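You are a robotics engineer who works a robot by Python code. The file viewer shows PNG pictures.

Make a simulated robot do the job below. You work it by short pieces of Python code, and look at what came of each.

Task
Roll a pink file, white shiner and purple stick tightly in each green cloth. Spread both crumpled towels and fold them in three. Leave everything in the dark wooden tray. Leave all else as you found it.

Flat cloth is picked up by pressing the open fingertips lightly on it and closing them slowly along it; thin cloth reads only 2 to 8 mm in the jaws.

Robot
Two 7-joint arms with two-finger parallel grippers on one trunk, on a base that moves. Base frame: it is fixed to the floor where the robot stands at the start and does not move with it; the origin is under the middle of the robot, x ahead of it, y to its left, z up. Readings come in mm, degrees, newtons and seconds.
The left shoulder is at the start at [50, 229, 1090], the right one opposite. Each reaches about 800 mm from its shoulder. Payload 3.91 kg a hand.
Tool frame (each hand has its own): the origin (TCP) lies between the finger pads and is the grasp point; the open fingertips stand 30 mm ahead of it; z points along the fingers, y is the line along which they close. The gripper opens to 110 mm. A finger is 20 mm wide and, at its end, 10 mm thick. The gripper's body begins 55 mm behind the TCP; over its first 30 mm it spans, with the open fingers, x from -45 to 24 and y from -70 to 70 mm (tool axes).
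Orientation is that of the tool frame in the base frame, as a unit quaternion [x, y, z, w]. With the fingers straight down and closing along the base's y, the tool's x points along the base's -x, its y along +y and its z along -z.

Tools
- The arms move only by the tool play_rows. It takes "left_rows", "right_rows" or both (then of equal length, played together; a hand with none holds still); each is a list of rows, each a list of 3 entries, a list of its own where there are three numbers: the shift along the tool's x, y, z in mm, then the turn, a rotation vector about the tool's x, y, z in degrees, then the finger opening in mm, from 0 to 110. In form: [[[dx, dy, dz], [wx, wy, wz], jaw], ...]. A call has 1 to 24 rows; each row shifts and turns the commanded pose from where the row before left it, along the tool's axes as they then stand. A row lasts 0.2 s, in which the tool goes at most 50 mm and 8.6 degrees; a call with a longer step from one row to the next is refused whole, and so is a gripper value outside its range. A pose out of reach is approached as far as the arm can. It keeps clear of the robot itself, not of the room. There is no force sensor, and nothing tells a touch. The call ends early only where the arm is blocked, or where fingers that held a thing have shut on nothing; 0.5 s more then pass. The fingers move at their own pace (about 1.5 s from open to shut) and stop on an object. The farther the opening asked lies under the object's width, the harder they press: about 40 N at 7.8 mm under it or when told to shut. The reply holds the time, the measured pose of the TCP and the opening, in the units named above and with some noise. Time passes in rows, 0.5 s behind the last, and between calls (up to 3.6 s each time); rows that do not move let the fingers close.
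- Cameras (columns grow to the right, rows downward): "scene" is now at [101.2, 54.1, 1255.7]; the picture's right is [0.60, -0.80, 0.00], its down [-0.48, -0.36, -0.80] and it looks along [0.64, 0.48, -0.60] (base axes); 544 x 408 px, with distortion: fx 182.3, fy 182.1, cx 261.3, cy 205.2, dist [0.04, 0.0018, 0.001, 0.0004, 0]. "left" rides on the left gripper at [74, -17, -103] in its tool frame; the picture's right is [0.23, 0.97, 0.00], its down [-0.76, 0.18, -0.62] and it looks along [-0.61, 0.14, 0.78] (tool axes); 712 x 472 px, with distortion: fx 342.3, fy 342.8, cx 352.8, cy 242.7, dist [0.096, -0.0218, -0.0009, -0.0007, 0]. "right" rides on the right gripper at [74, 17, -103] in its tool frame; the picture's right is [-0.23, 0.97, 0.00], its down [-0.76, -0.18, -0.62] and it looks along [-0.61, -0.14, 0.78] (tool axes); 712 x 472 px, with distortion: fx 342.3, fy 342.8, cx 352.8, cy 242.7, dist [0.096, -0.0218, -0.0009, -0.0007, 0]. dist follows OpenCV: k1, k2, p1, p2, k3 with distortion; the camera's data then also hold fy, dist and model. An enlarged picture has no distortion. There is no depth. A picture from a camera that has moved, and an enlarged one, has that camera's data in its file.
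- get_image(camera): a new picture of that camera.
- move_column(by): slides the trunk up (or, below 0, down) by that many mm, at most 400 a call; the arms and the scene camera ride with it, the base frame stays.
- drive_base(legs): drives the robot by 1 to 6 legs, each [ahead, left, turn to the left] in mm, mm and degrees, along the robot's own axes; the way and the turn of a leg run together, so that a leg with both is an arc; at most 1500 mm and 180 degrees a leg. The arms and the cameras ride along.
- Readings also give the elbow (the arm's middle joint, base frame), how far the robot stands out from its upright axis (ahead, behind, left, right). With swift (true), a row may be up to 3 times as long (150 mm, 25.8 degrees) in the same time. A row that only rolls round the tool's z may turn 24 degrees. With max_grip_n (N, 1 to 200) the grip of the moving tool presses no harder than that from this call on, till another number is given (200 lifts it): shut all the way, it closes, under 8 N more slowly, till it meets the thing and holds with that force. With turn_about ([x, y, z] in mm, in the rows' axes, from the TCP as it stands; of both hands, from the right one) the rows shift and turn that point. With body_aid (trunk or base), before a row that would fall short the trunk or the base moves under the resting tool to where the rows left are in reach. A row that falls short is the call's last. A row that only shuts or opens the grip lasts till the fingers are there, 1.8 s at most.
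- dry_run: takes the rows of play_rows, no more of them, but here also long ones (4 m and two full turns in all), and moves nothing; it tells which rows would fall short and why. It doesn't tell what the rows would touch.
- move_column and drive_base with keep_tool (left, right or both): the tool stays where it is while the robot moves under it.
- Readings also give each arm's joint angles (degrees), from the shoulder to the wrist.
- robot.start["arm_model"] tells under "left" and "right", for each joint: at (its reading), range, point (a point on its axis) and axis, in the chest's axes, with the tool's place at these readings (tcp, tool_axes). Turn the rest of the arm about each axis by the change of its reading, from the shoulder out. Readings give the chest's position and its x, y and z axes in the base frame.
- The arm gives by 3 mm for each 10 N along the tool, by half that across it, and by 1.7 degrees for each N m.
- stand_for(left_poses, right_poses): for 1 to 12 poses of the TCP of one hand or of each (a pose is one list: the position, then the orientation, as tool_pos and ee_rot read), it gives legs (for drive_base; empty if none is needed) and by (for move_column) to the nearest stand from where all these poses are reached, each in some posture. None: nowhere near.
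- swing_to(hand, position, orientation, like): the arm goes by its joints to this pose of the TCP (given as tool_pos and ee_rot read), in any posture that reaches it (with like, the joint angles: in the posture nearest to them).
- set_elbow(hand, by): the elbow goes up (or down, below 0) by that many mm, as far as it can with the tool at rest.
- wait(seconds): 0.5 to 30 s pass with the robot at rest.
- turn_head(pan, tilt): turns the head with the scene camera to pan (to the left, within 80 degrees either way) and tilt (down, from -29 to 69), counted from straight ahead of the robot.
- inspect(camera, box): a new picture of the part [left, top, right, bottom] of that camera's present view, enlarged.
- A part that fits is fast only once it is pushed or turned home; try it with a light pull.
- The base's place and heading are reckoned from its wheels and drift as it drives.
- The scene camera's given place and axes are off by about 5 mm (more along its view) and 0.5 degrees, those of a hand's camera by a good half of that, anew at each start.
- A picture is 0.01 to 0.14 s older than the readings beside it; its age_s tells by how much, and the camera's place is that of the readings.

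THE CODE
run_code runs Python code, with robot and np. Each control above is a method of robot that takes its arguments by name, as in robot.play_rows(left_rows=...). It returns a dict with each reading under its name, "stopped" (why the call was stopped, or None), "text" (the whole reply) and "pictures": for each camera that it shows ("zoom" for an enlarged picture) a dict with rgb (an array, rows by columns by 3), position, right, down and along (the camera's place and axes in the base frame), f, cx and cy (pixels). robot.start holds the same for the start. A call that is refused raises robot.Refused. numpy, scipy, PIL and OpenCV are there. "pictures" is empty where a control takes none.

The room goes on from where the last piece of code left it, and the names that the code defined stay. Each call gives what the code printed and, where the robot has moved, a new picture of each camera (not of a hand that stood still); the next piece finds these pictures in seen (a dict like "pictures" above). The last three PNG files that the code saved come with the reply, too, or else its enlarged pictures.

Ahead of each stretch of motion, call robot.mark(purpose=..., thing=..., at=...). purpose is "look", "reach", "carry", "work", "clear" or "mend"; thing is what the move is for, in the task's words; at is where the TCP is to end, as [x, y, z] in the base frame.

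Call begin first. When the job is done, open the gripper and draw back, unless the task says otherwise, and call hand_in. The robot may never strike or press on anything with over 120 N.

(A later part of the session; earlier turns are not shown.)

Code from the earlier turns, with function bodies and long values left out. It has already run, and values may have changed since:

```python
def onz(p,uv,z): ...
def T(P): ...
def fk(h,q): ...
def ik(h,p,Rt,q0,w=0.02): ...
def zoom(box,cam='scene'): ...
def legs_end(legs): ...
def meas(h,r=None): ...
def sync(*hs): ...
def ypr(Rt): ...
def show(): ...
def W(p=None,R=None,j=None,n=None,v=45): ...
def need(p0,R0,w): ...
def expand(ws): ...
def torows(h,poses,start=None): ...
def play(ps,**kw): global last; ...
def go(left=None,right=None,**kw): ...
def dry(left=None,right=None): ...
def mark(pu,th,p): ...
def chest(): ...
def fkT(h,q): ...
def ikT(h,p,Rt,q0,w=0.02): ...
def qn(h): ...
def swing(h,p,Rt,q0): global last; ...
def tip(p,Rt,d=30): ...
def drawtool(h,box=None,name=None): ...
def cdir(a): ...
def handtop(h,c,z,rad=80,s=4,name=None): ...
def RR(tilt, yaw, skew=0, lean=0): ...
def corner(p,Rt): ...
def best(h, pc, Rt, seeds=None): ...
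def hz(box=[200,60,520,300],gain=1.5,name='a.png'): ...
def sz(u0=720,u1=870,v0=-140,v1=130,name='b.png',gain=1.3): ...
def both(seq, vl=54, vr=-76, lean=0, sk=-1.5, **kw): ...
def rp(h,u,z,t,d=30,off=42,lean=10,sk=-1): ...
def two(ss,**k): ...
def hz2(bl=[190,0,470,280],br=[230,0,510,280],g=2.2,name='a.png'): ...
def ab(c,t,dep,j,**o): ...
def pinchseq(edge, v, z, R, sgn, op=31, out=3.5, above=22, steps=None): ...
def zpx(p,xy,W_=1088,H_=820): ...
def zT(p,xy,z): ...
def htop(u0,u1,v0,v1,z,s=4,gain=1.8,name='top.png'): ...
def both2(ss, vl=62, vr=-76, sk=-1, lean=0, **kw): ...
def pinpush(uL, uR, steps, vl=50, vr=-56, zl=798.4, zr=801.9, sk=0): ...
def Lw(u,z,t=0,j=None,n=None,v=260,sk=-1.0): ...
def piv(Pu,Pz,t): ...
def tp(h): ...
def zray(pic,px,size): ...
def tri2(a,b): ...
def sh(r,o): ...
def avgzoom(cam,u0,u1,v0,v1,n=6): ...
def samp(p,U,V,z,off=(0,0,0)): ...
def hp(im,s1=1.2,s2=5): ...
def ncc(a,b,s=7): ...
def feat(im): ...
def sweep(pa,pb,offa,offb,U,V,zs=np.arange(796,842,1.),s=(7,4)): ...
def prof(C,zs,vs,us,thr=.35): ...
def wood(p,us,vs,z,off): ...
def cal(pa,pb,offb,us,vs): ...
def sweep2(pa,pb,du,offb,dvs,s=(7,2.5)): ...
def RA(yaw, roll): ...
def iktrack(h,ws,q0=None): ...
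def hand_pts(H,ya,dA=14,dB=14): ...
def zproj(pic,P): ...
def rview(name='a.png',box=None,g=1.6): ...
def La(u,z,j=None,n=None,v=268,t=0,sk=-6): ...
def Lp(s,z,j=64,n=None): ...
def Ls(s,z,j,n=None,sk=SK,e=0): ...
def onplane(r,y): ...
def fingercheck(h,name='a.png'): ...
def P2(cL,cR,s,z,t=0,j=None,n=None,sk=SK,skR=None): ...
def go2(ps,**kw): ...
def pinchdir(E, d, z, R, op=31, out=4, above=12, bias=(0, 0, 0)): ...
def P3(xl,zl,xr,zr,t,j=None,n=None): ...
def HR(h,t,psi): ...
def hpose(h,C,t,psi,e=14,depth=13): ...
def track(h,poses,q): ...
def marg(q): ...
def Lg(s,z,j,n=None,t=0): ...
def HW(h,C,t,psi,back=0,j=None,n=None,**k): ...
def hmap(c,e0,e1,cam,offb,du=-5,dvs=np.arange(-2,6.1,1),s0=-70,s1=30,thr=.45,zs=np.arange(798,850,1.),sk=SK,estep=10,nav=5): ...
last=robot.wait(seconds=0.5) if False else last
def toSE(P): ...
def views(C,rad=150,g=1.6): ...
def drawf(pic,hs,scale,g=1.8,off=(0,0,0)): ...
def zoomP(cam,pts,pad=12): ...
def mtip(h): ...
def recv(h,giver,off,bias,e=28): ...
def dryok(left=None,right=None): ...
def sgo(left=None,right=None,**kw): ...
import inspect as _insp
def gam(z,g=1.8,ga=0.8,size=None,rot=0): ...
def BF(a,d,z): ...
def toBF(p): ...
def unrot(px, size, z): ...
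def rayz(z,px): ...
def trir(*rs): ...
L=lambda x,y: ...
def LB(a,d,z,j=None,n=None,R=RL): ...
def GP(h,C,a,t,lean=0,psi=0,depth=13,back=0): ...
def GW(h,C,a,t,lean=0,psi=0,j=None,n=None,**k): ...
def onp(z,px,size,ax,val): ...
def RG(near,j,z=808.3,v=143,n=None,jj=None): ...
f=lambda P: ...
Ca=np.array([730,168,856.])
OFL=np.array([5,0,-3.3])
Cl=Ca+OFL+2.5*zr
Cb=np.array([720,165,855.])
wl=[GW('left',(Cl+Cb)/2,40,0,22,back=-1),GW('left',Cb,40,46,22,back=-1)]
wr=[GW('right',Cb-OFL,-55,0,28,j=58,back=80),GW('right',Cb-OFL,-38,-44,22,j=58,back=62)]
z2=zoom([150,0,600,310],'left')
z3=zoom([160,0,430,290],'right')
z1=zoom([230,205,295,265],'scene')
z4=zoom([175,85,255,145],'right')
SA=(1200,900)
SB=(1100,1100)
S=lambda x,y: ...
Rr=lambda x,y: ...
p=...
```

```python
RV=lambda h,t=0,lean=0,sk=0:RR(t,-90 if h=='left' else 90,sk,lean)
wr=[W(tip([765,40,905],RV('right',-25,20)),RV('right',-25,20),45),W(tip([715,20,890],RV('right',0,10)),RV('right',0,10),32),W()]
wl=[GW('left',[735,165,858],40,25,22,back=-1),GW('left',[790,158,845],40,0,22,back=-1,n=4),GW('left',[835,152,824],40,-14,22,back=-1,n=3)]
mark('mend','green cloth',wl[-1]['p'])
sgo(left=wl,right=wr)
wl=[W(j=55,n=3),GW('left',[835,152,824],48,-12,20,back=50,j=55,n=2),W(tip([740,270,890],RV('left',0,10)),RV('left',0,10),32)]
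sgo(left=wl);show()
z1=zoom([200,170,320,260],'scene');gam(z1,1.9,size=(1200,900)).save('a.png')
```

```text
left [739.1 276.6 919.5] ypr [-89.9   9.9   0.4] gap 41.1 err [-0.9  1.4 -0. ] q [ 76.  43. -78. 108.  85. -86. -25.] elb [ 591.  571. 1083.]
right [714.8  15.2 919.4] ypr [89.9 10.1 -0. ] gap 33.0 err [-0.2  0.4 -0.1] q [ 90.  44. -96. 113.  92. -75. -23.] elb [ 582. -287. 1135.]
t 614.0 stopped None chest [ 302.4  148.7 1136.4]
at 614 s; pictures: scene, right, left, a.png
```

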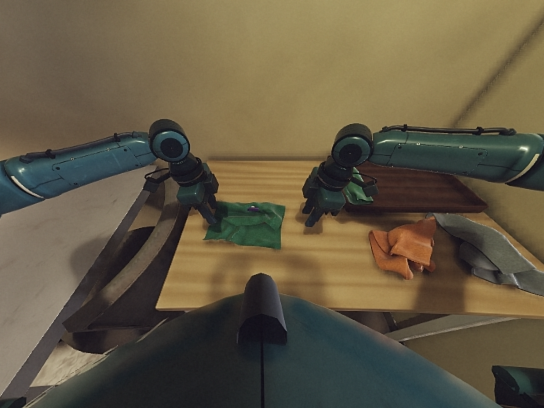

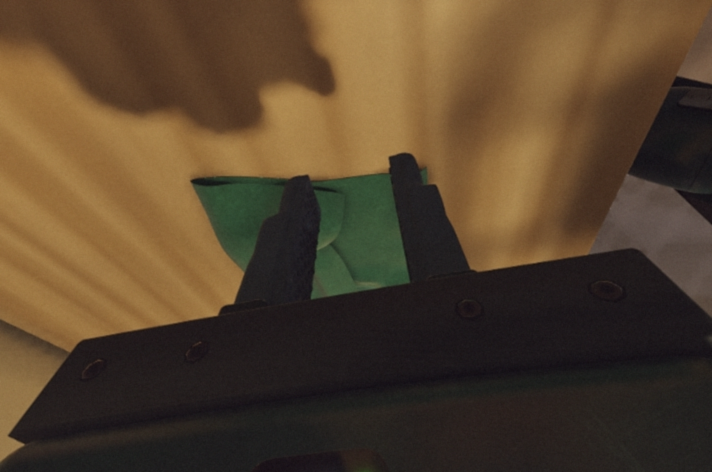

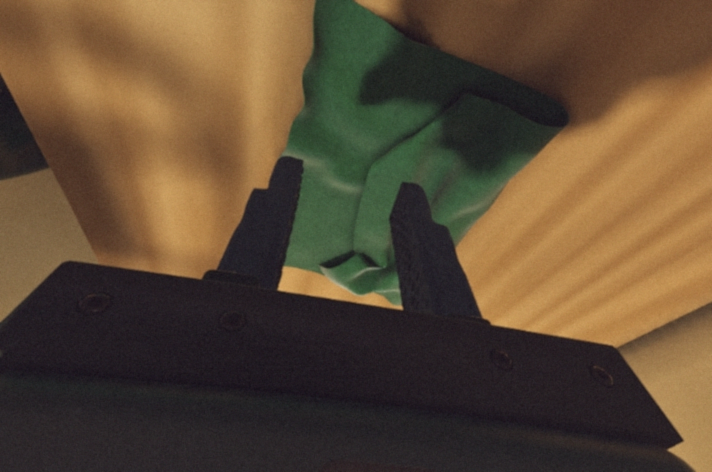

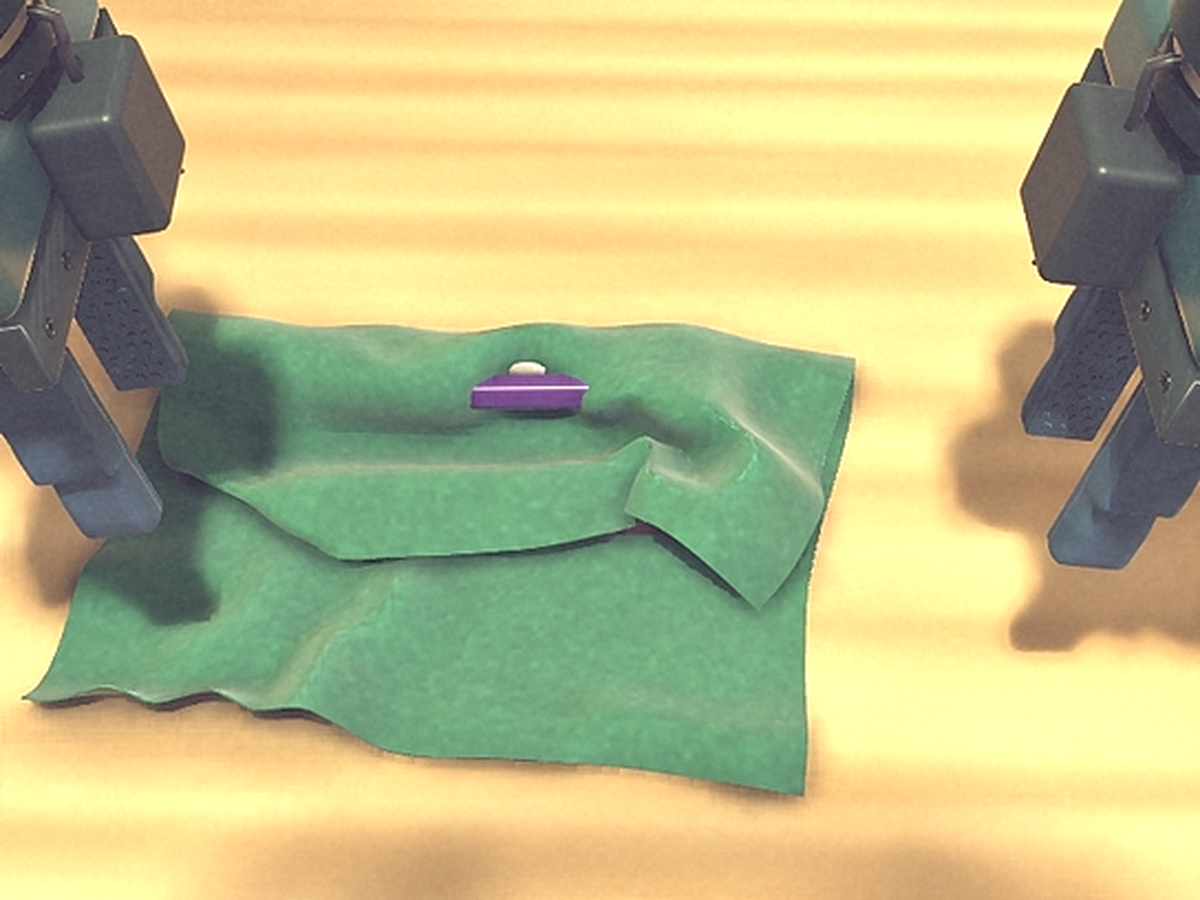

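```python
for nm,px,zz in(('Lc',(25,697),802),('e1',(100,692),806),('e2',(150,705),801),('e3',(200,696),806),('e4',(245,708),802),('e5',(320,718),805),('e6',(385,752),801),('e7',(600,765),801),('e8',(720,785),801),('Rc',(803,796),801),('Rf',(853,358),806),('Lf',(175,312),808),('stick',(528,392),822),('file',(635,530),805),('flapR',(757,608),808),('flapL',(335,558),804)):
    print(nm,onp(z1,px,SA,2,zz).round())
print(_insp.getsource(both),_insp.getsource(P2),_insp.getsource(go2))
```

```text
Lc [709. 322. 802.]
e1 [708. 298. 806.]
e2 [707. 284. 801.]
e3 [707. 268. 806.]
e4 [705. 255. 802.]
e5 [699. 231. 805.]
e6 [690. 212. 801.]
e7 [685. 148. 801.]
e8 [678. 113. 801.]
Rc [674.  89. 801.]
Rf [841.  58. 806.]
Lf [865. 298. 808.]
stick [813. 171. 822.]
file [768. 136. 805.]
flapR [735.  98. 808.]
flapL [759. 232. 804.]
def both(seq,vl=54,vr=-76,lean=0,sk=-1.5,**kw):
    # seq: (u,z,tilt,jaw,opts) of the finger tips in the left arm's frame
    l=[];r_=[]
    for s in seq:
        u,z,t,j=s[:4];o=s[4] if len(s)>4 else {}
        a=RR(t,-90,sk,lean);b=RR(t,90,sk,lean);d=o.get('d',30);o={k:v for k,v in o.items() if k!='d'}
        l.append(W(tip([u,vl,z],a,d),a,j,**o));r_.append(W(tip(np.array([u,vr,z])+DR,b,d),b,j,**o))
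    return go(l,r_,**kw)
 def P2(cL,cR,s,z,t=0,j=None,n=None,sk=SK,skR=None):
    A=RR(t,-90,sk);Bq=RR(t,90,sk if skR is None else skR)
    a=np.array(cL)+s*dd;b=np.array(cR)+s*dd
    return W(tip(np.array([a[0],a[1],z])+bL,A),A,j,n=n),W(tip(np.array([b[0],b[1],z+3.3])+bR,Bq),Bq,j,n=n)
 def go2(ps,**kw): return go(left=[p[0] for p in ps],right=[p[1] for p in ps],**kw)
at 614 s; pictures: none, as the robot has not moved
```

```python
d=np.array([-0.99,0.14]);RpL=RR(1.5,-90,-8);RpR=RR(1.5,90,-8)
wl=pinchdir([712,286],d,797.7,RpL,op=32,above=14);wr=pinchdir([680,118],d,801.3,RpR,op=32,above=14)
mark('mend','green cloth',wl[2]['p'])
sgo(left=[W(tip([724,284,845],RpL),RpL,32)]+wl,right=[W(tip([694,112,850],RpR),RpR,32)]+wr,max_grip_n=15);show();print(tp('left'),tp('right'))
```

```text
left [736.2 283.  829.4] ypr [-98.2   0.    1.9] gap 1.8 err [-0.   0.5  1.7] q [ 70.  38. -87. 105.  71. -84. -31.] elb [ 598.  552. 1052.]
right [703.9 114.9 831.7] ypr [81.8  0.  -1.6] gap 2.1 err [-0.3  0.4  0.4] q [  84.   20. -104.  102.   79.  -76.    2.] elb [ 645. -171. 1099.]
t 617.9 stopped None chest [ 301.8  148.8 1136.6]
[737.  282.5 797.7] [705.  114.5 801.3]
at 618 s; pictures: scene, right, left
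```

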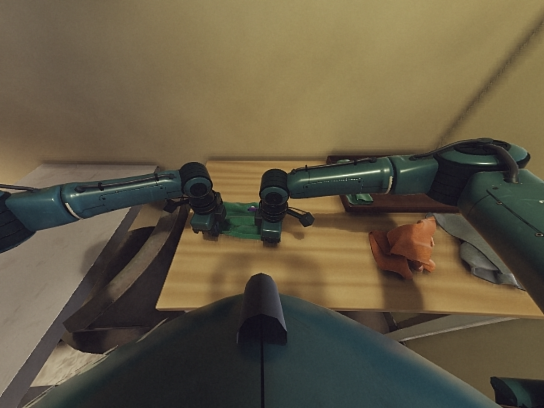

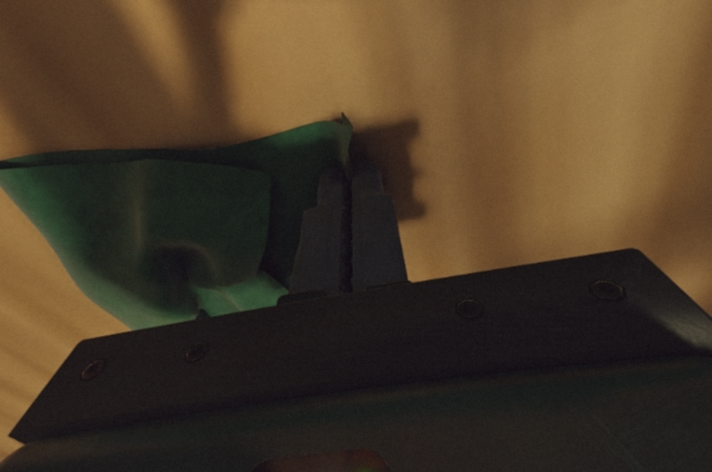

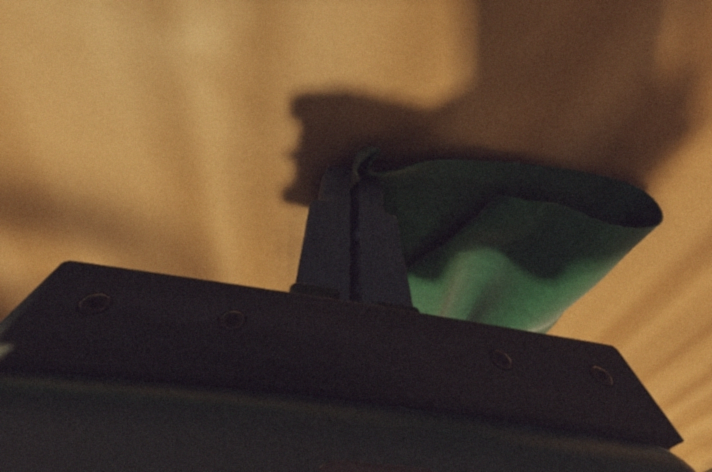

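```python
def H2(u,v,z,t=0,sk=0,half=87,j=None,n=None,lean=0):
    e=np.array([-np.sin(np.radians(sk)),np.cos(np.radians(sk)),0]);c=np.array([u,v,z],float)
    a=RR(t,-90,sk,lean);b=RR(t,90,sk,lean)
    return W(tip(c+half*e,a),a,j,n=n),W(tip(c-half*e-OFL,b),b,j,n=n)
def sgo2(ps,**kw): return sgo(left=[p[0] for p in ps],right=[p[1] for p in ps],**kw)
ps=[H2(730,197,830,5,-8,86,n=2),H2(760,193,880,15,-7,87,n=3),H2(805,186,925,25,-5,n=3),H2(850,180,975,35,-3,n=4),H2(880,174,1030,45,0,n=4),H2(890,170,1062,50,0,n=3)]
mark('mend','green cloth',ps[-1][0]['p'])
sgo2(ps);show()
z1=zoom([190,100,330,260],'scene');gam(z1,1.9,size=(1200,900)).save('a.png')
```

```text
left [ 866.8  257.8 1080.6] ypr [-89.9   0.   50. ] gap 2.1 err [-0.2  0.8 -0.7] q [ 92.  35. -80. 108.  47. -85. -18.] elb [ 621.  537. 1147.]
right [ 862.2   83.7 1084.3] ypr [ 90.    0.1 -49.9] gap 2.1 err [ 0.2  0.7 -0.3] q [108.  26. -99. 104.  56. -76.  -6.] elb [ 622. -201. 1224.]
t 622.1 stopped None chest [ 302.3  148.7 1135.9]
at 622 s; pictures: scene, right, left, a.png
```

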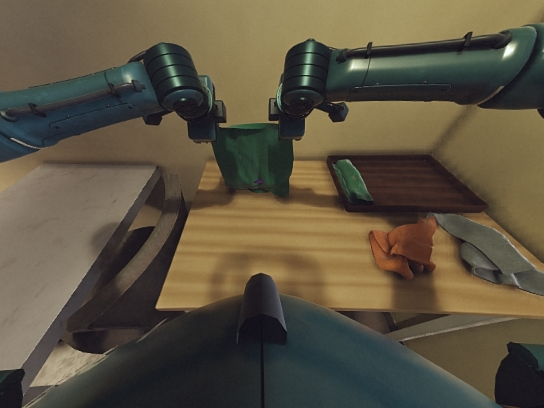

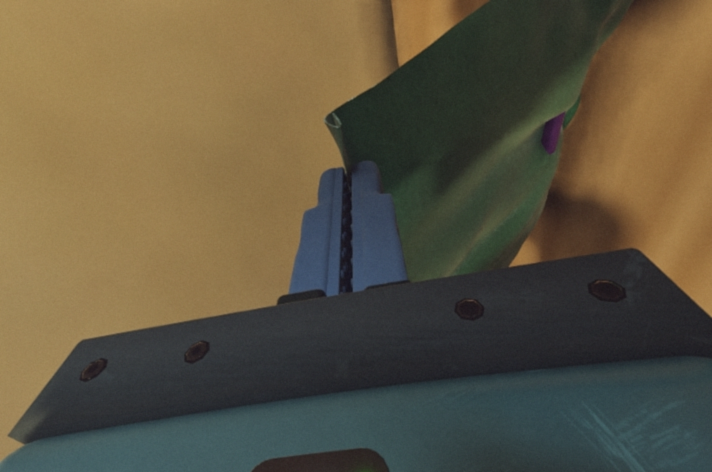

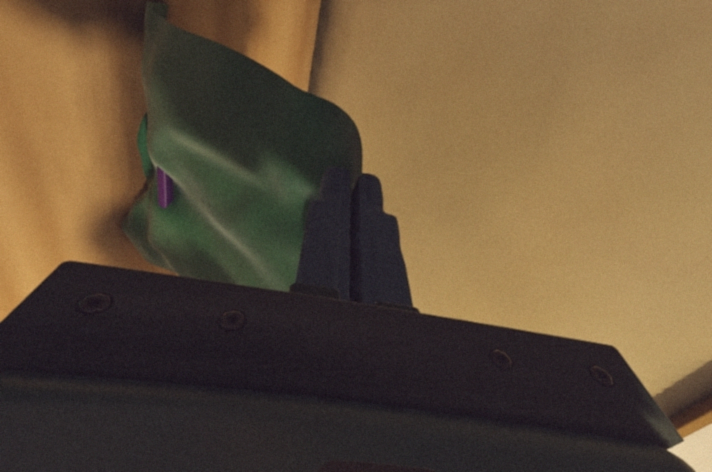

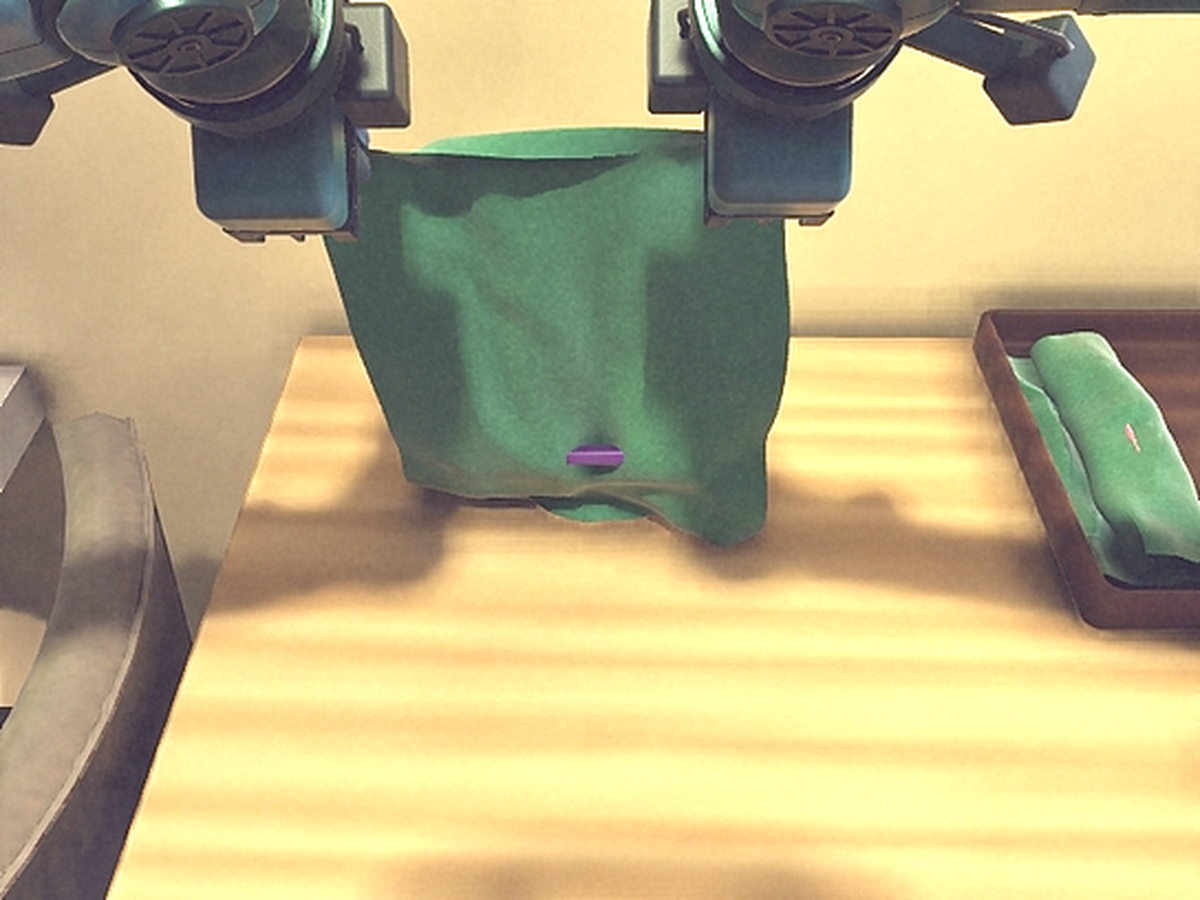

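```python
ps=[H2(888,168,1085,52,0,n=2),H2(868,164,1098,52,0,n=2),H2(835,160,1096,50,0,n=2)]
sgo2(ps);show()
z1=zoom([190,90,330,250],'scene');gam(z1,1.9,size=(1200,900)).save('a.png')
```

```text
left [ 812.1  248.7 1115.2] ypr [-90.1  -0.1  50.1] gap 2.1 err [ 0.1  1.7 -0.1] q [ 95.  35. -76. 117.  52. -94. -13.] elb [ 620.  537. 1165.]
right [ 807.7   74.4 1118.7] ypr [ 90.    0.2 -50.2] gap 2.1 err [0.7 1.4 0.1] q [114.  30. -96. 115.  61. -82.  -3.] elb [ 603. -221. 1247.]
t 624.9 stopped None chest [ 302.4  148.9 1136.5]
at 625 s; pictures: scene, right, left, a.png
```

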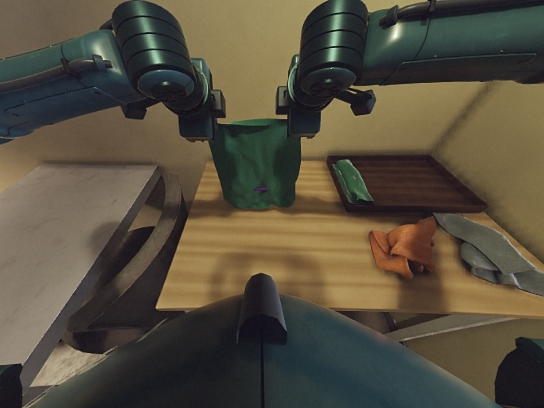

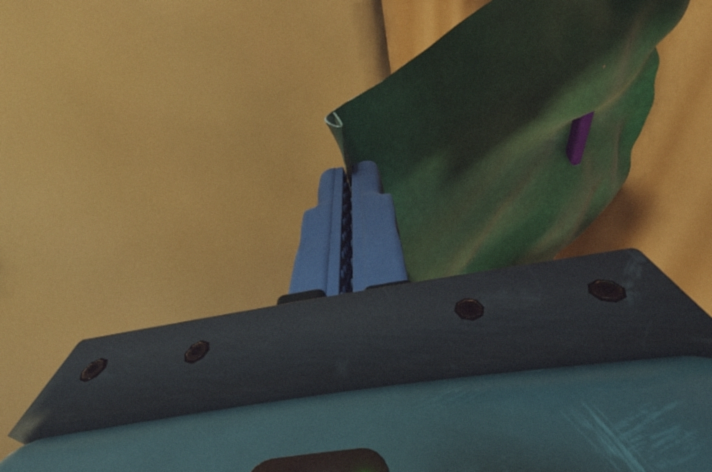

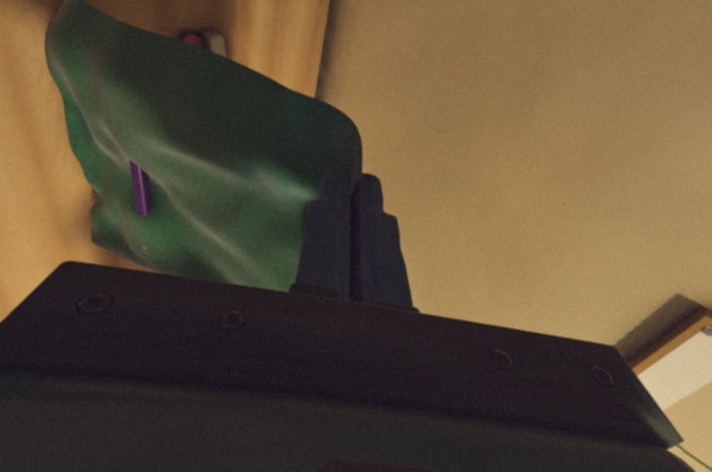

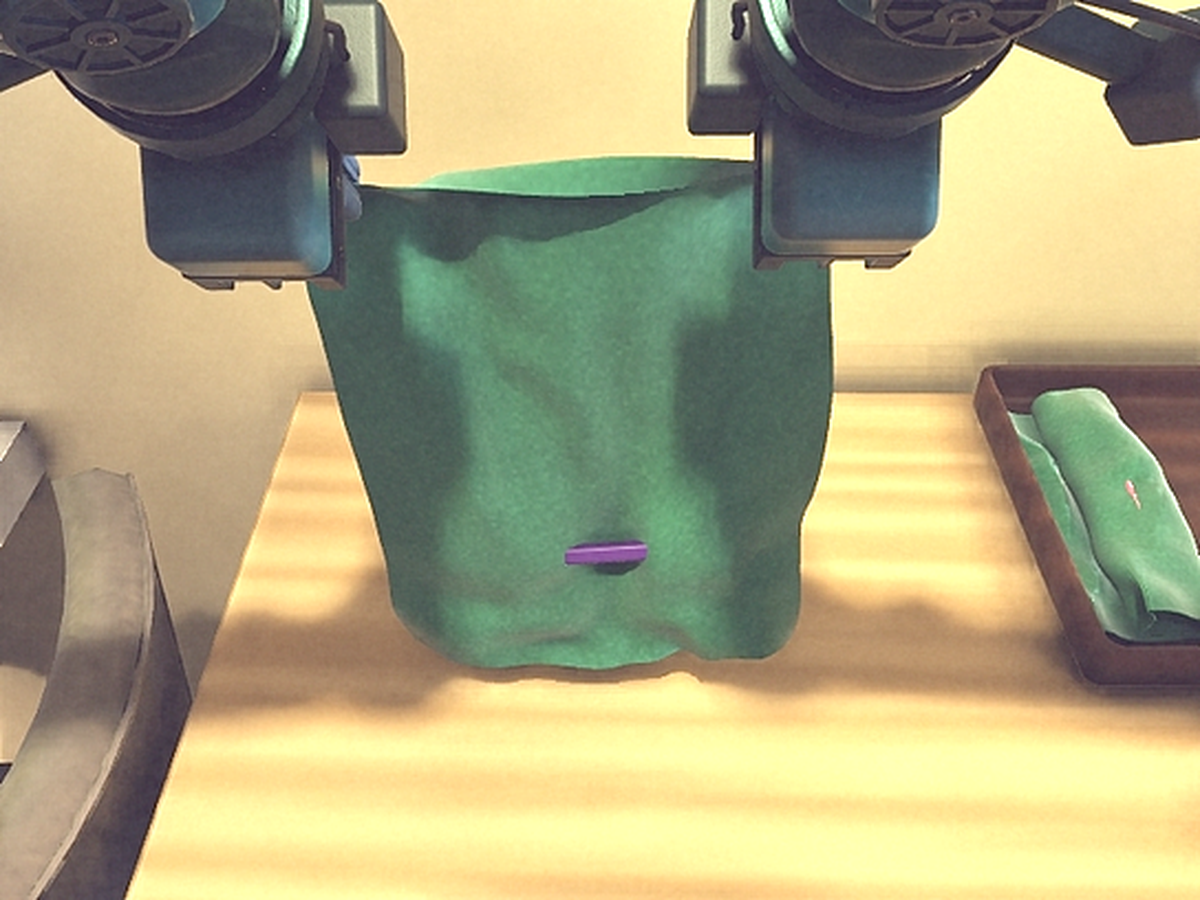

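```python
p=robot.get_image(camera='left')['pictures']['left']
print(T(onz(p,(192,40),805)).round(),T(onz(p,(214,40),810)).round())
ps=[H2(765,158,1062,35,0,n=3),H2(690,156,990,18,0,n=4),H2(630,155,900,10,0,n=4),H2(595,155,830,12,0,n=3),H2(580,155,805,15,0,n=2)]
iktrack('left',[q[0] for q in ps]);iktrack('right',[q[1] for q in ps])
sgo2(ps);show()
z1=zoom([180,165,340,300],'scene');gam(z1,1.9,size=(1200,900)).save('a.png')
```

```text
[940. 226. 805.] [960. 228. 810.]
left [ 748.  245. 1087.] [  94.   35.  -73.  122.   68. -102.   -8.] (np.float64(0.0008370893450229698),)
left [ 681.  243. 1019.] [  87.   35.  -74.  128.   79. -104.   -0.] (np.float64(0.00038166707487320527),)
left [625. 242. 930.] [ 77.  36. -82. 134.  72. -99.   6.] (np.float64(0.0007584860256282762),)
left [589. 242. 859.] [ 68.  35. -93. 139.  55. -96.  12.] (np.float64(0.0017800997266487848),)
left [572. 242. 834.] [ 64.  35. -98. 140.  44. -96.  16.] (np.float64(0.0015866689605635947),)
right [ 743.   71. 1090.] [114.  31. -93. 120.  77. -87.  -1.] (np.float64(0.0007252442091100302),)
right [ 676.   69. 1022.] [107.  32. -94. 126.  87. -87.   3.] (np.float64(0.00025542817959252014),)
right [620.  68. 933.] [  98.   31. -101.  133.   80.  -82.   12.] (np.float64(0.0009141341140451554),)
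right [584.  68. 863.] [  89.   27. -111.  137.   62.  -81.   23.] (np.float64(0.0021252767921406913),)
right [567.  68. 837.] [  84.   25. -115.  139.   52.  -83.   30.] (np.float64(0.0018351926772836261),)
left [571.7 242.8 834. ] ypr [-89.8   0.1  15.2] gap 2.1 err [-0.5  0.8  0. ] q [  68.   34. -102.  140.   45.  -94.   18.] elb [ 602.  533. 1030.]
right [566.4  69.5 837.2] ypr [ 90.2   0.3 -14.8] gap 2.1 err [-0.8  1.5 -0.1] q [  85.   24. -116.  139.   52.  -83.   30.] elb [ 637. -194. 1103.]
t 631.4 stopped None chest [ 302.3  148.7 1135.9]
at 631 s; pictures: scene, right, left, a.png
```

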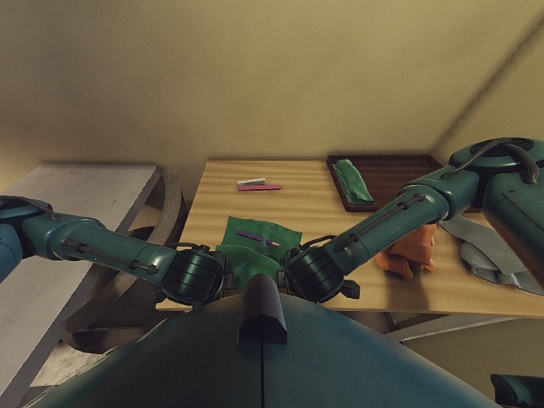

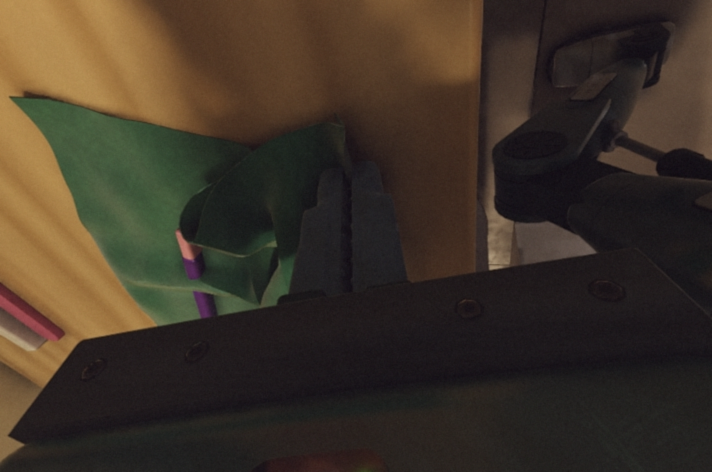

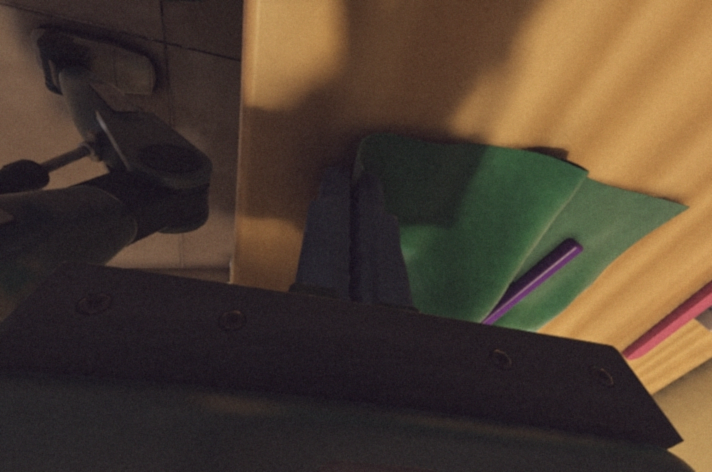

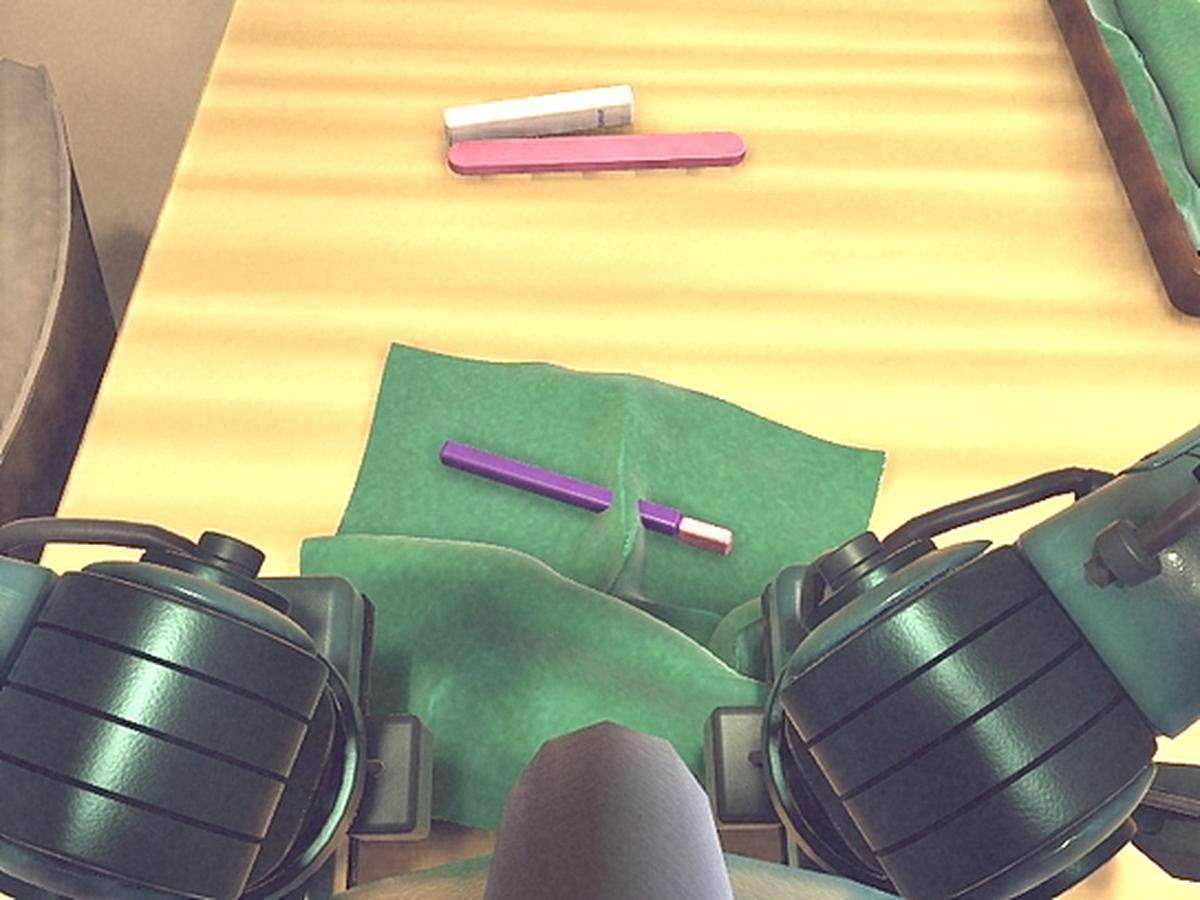

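```python
ps=[H2(620,155,880,12,0),H2(720,155,1010,22,0),H2(820,155,1088,45,0),H2(895,155,1090,50,0,n=3),H2(895,155,1085,50,0,n=3),H2(875,155,1052,46,0,n=2),H2(835,155,1008,36,0,n=3),H2(765,155,945,22,0,n=4),H2(690,155,875,12,0,n=4),H2(630,155,822,12,0,n=3),H2(592,155,805,16,0,n=2)]
sgo2(ps);show()
z1=zoom([180,165,340,300],'scene');gam(z1,1.9,size=(1200,900)).save('a.png')
```

```text
left [583.9 243.6 832.7] ypr [-90.1   0.1  16. ] gap 1.8 err [ 0.2  1.6 -1.1] q [  67.   35. -100.  139.   44.  -94.   16.] elb [ 598.  537. 1029.]
right [578.4  69.3 837.2] ypr [ 89.9  -0.1 -15.9] gap 2.1 err [-0.3  1.3  0.1] q [  84.   25. -114.  137.   52.  -84.   28.] elb [ 633. -201. 1097.]
t 639.2 stopped None chest [ 302.3  148.7 1136.9]
at 639 s; pictures: scene, right, left, a.png
```

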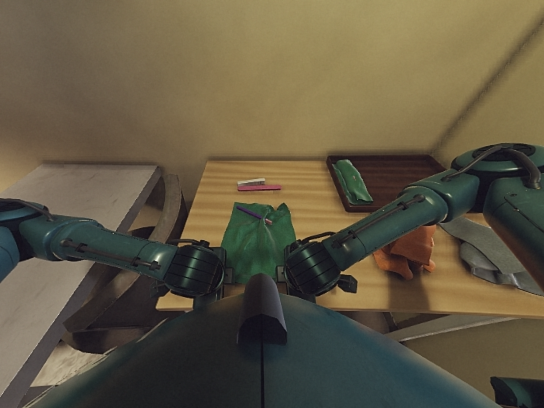

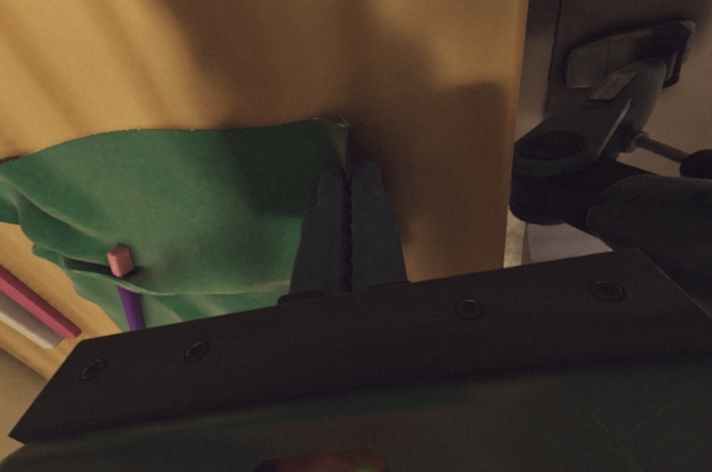

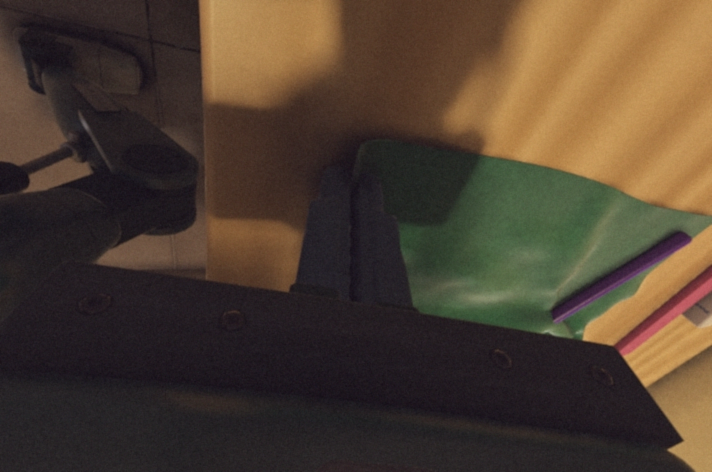

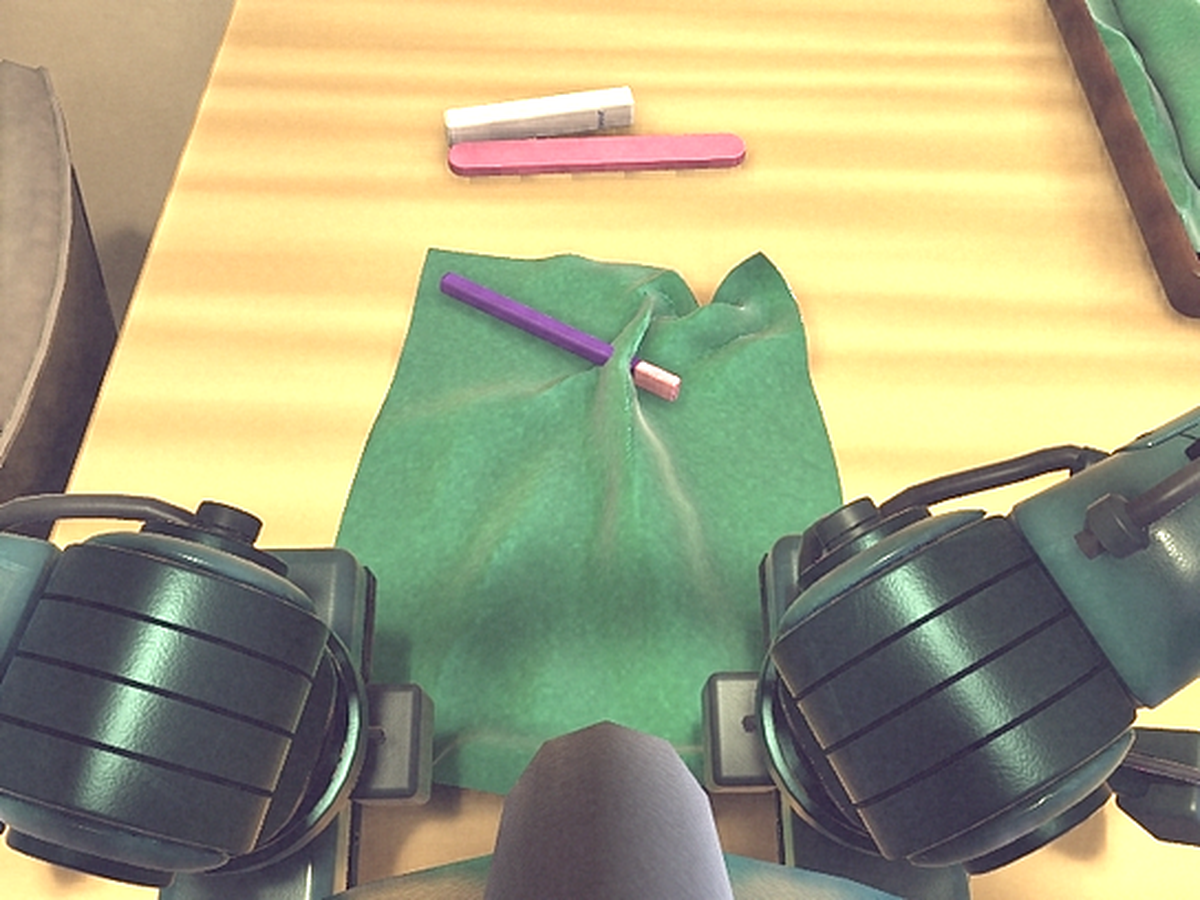

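```python
for nm,px,zz in(('sL',(445,282),808),('sR',(678,388),810),('stitch',(625,360),812),('FL',(429,249),802),('FR',(760,253),803),('R1',(790,300),803),('R2',(803,340),804),('R3',(830,450),801),('L1',(400,370),801),('L2',(345,520),801),('fileL',(449,157),804),('fileR',(745,147),804),('shL',(446,118),812),('shR',(633,97),812)):
    print(nm,onp(z1,px,SA,2,zz).round())
ps=[H2(592,155,803,16,0,j=30,n=3),H2(582,155,808,16,0,j=34,n=2),H2(584,155,845,12,0,j=34)]
mark('clear','green cloth',ps[-1][0]['p'])
wl=[q[0] for q in ps]+[W(tip([815,215,865],RV('left',0,0,-28)),RV('left',0,0,-28),30)]
wr=[q[1] for q in ps]+[W(tip([815,60,870],RV('right',0,10)),RV('right',0,10),10)]
sgo(left=wl,right=wr);show()
z1=zoom([180,165,340,300],'scene');gam(z1,1.9,size=(1200,900)).save('a.png')
```

```text
sL [836. 227. 808.]
sR [765. 110. 810.]
stitch [781. 135. 812.]
FL [865. 238. 802.]
FR [859.  61. 803.]
R1 [826.  49. 803.]
R2 [798.  45. 804.]
R3 [734.  40. 801.]
L1 [784. 246. 801.]
L2 [700. 262. 801.]
fileL [936. 233. 804.]
fileR [943.  62. 804.]
shL [961. 236. 812.]
shR [979. 126. 812.]
left [814.9 216.4 894.5] ypr [-118.1   -0.1    0.1] gap 29.9 err [-0.1  1.4 -0.5] q [ 81.  21. -86.  81.  81. -90. -58.] elb [ 648.  468. 1089.]
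right [815.   55.7 899.2] ypr [90.1 10.  -0.1] gap 9.4 err [ 0.   0.9 -0.3] q [ 89.  28. -97.  84.  96. -74. -36.] elb [ 630. -212. 1126.]
t 642.7 stopped None chest [ 301.8  148.8 1134.7]
at 643 s; pictures: scene, right, left, a.png
```

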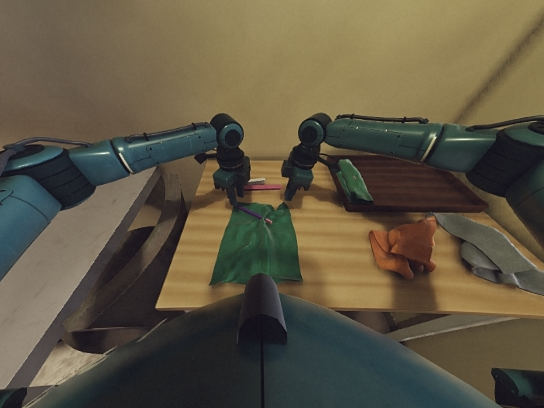

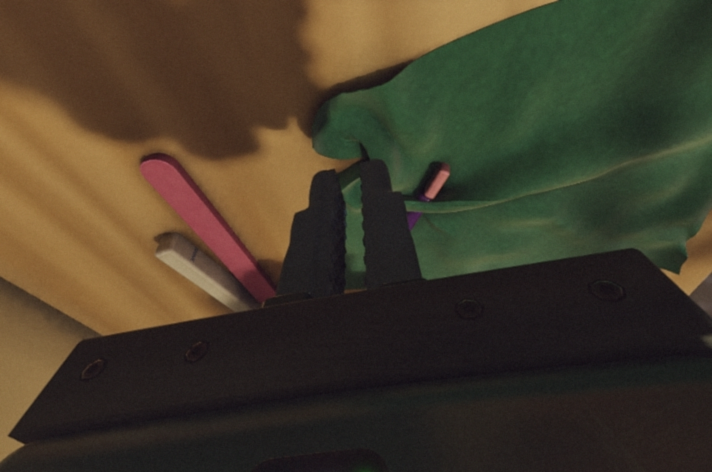

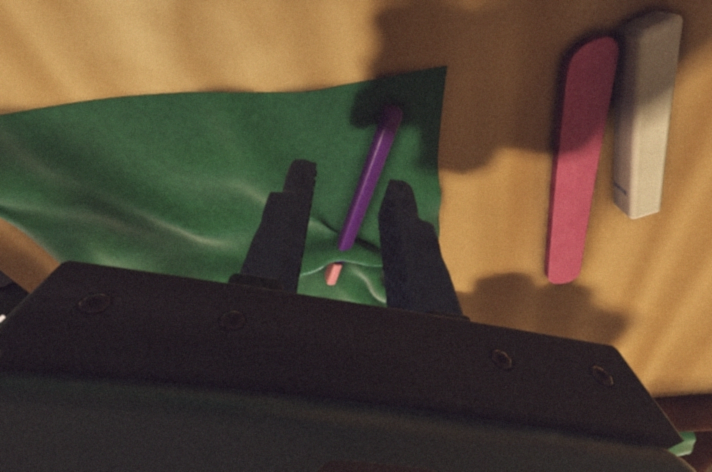

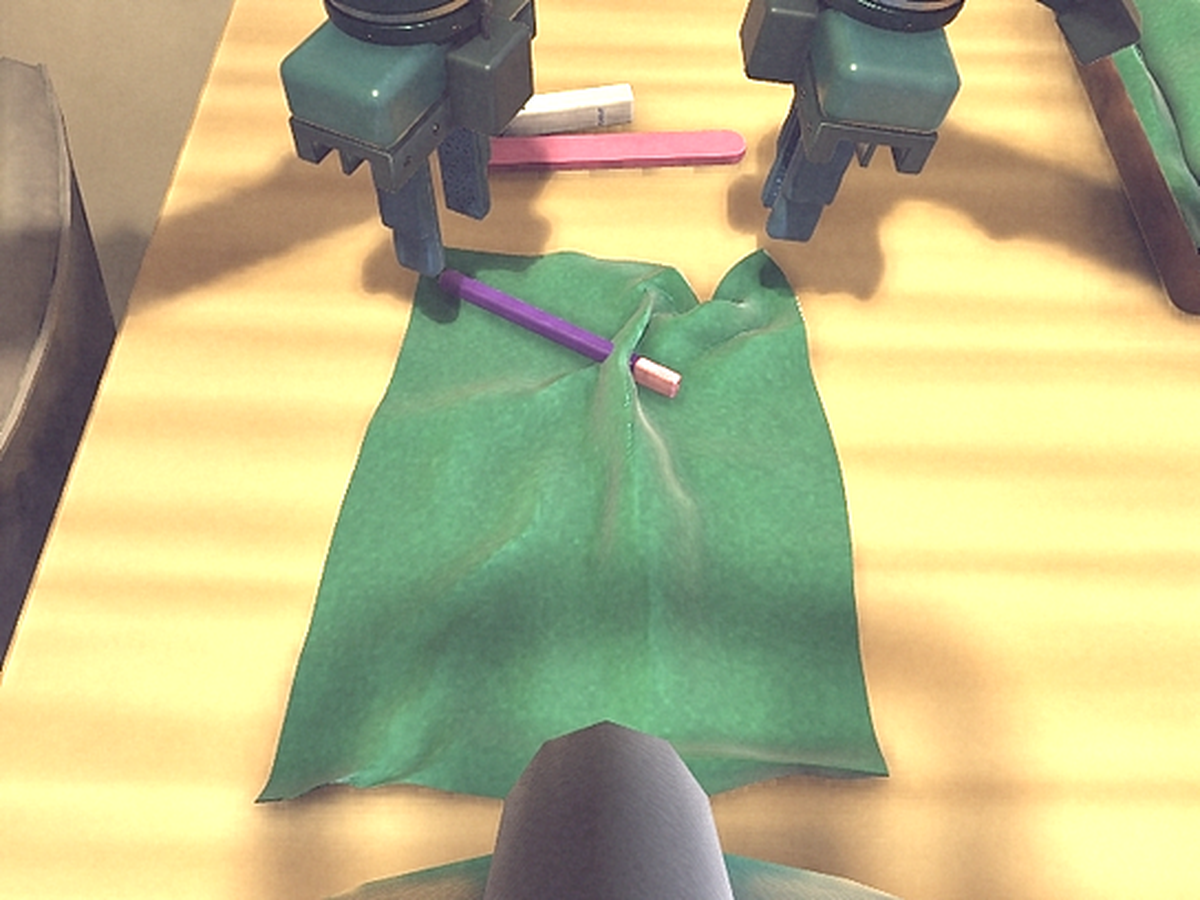

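```python
p=robot.get_image(camera='left')['pictures']['left']
a=T(onz(p,(395,109),808));b=T(onz(p,(332,283),808));print(a.round(1),b.round(1))
e=(a-b)/np.linalg.norm(a-b);sk=-np.degrees(np.arctan2(e[0],e[1]));c=(a+b)/2+4*e+[1.7,-1,0];print(sk,c)
Rs=RV('left',0,0,sk);RRp=RV('right',0,7)
def LS(s,z,j=None,n=None): q=c+s*e;return W(tip([q[0],q[1],z],Rs),Rs,j,n=n)
wl=[LS(0,830,26,2),LS(0,802.5,26,3),LS(0,802.5,0,4)]
wr=[W(tip([812,62,830],RRp),RRp,0,n=2),W(tip([812,62,806],RRp),RRp,0,n=3),W(tip([812,62,802],RRp),RRp,0,n=2)]
mark('mend','purple stick',wl[1]['p'])
sgo(left=wl,right=wr,max_grip_n=12);print(last['left_finger_gap'],last['right_finger_gap'])
wl=[LS(15,806,n=2),LS(45,808,n=3),LS(75,812,n=3)]
wr=[W(tip([812,55,802],RRp),RRp,0),W(tip([812,43,802],RRp),RRp,0),W()]
sgo(left=wl,right=wr);show()
z1=zoom([180,165,340,300],'scene');gam(z1,1.9,size=(1200,900)).save('a.png')
```

```text
[841.5 227.2 808. ] [770.8 111.5 808. ]
-31.421811914920756 [809.9 171.8 808. ]
9.6 0.0
left [848.3 237.3 841.6] ypr [-121.6   -0.2   -0.2] gap 9.1 err [-0.7  1.6 -0.4] q [ 77.  19. -88.  69.  79. -84. -70.] elb [ 647.  456. 1068.]
right [811.9  40.4 832.8] ypr [89.8  7.1 -0. ] gap 0.0 err [-0.1  1.1  1. ] q [  84.   27. -101.   82.   90.  -69.  -36.] elb [ 630. -209. 1100.]
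t 647.1 stopped None chest [ 302.   148.8 1136.8]
at 647 s; pictures: scene, right, left, a.png
```

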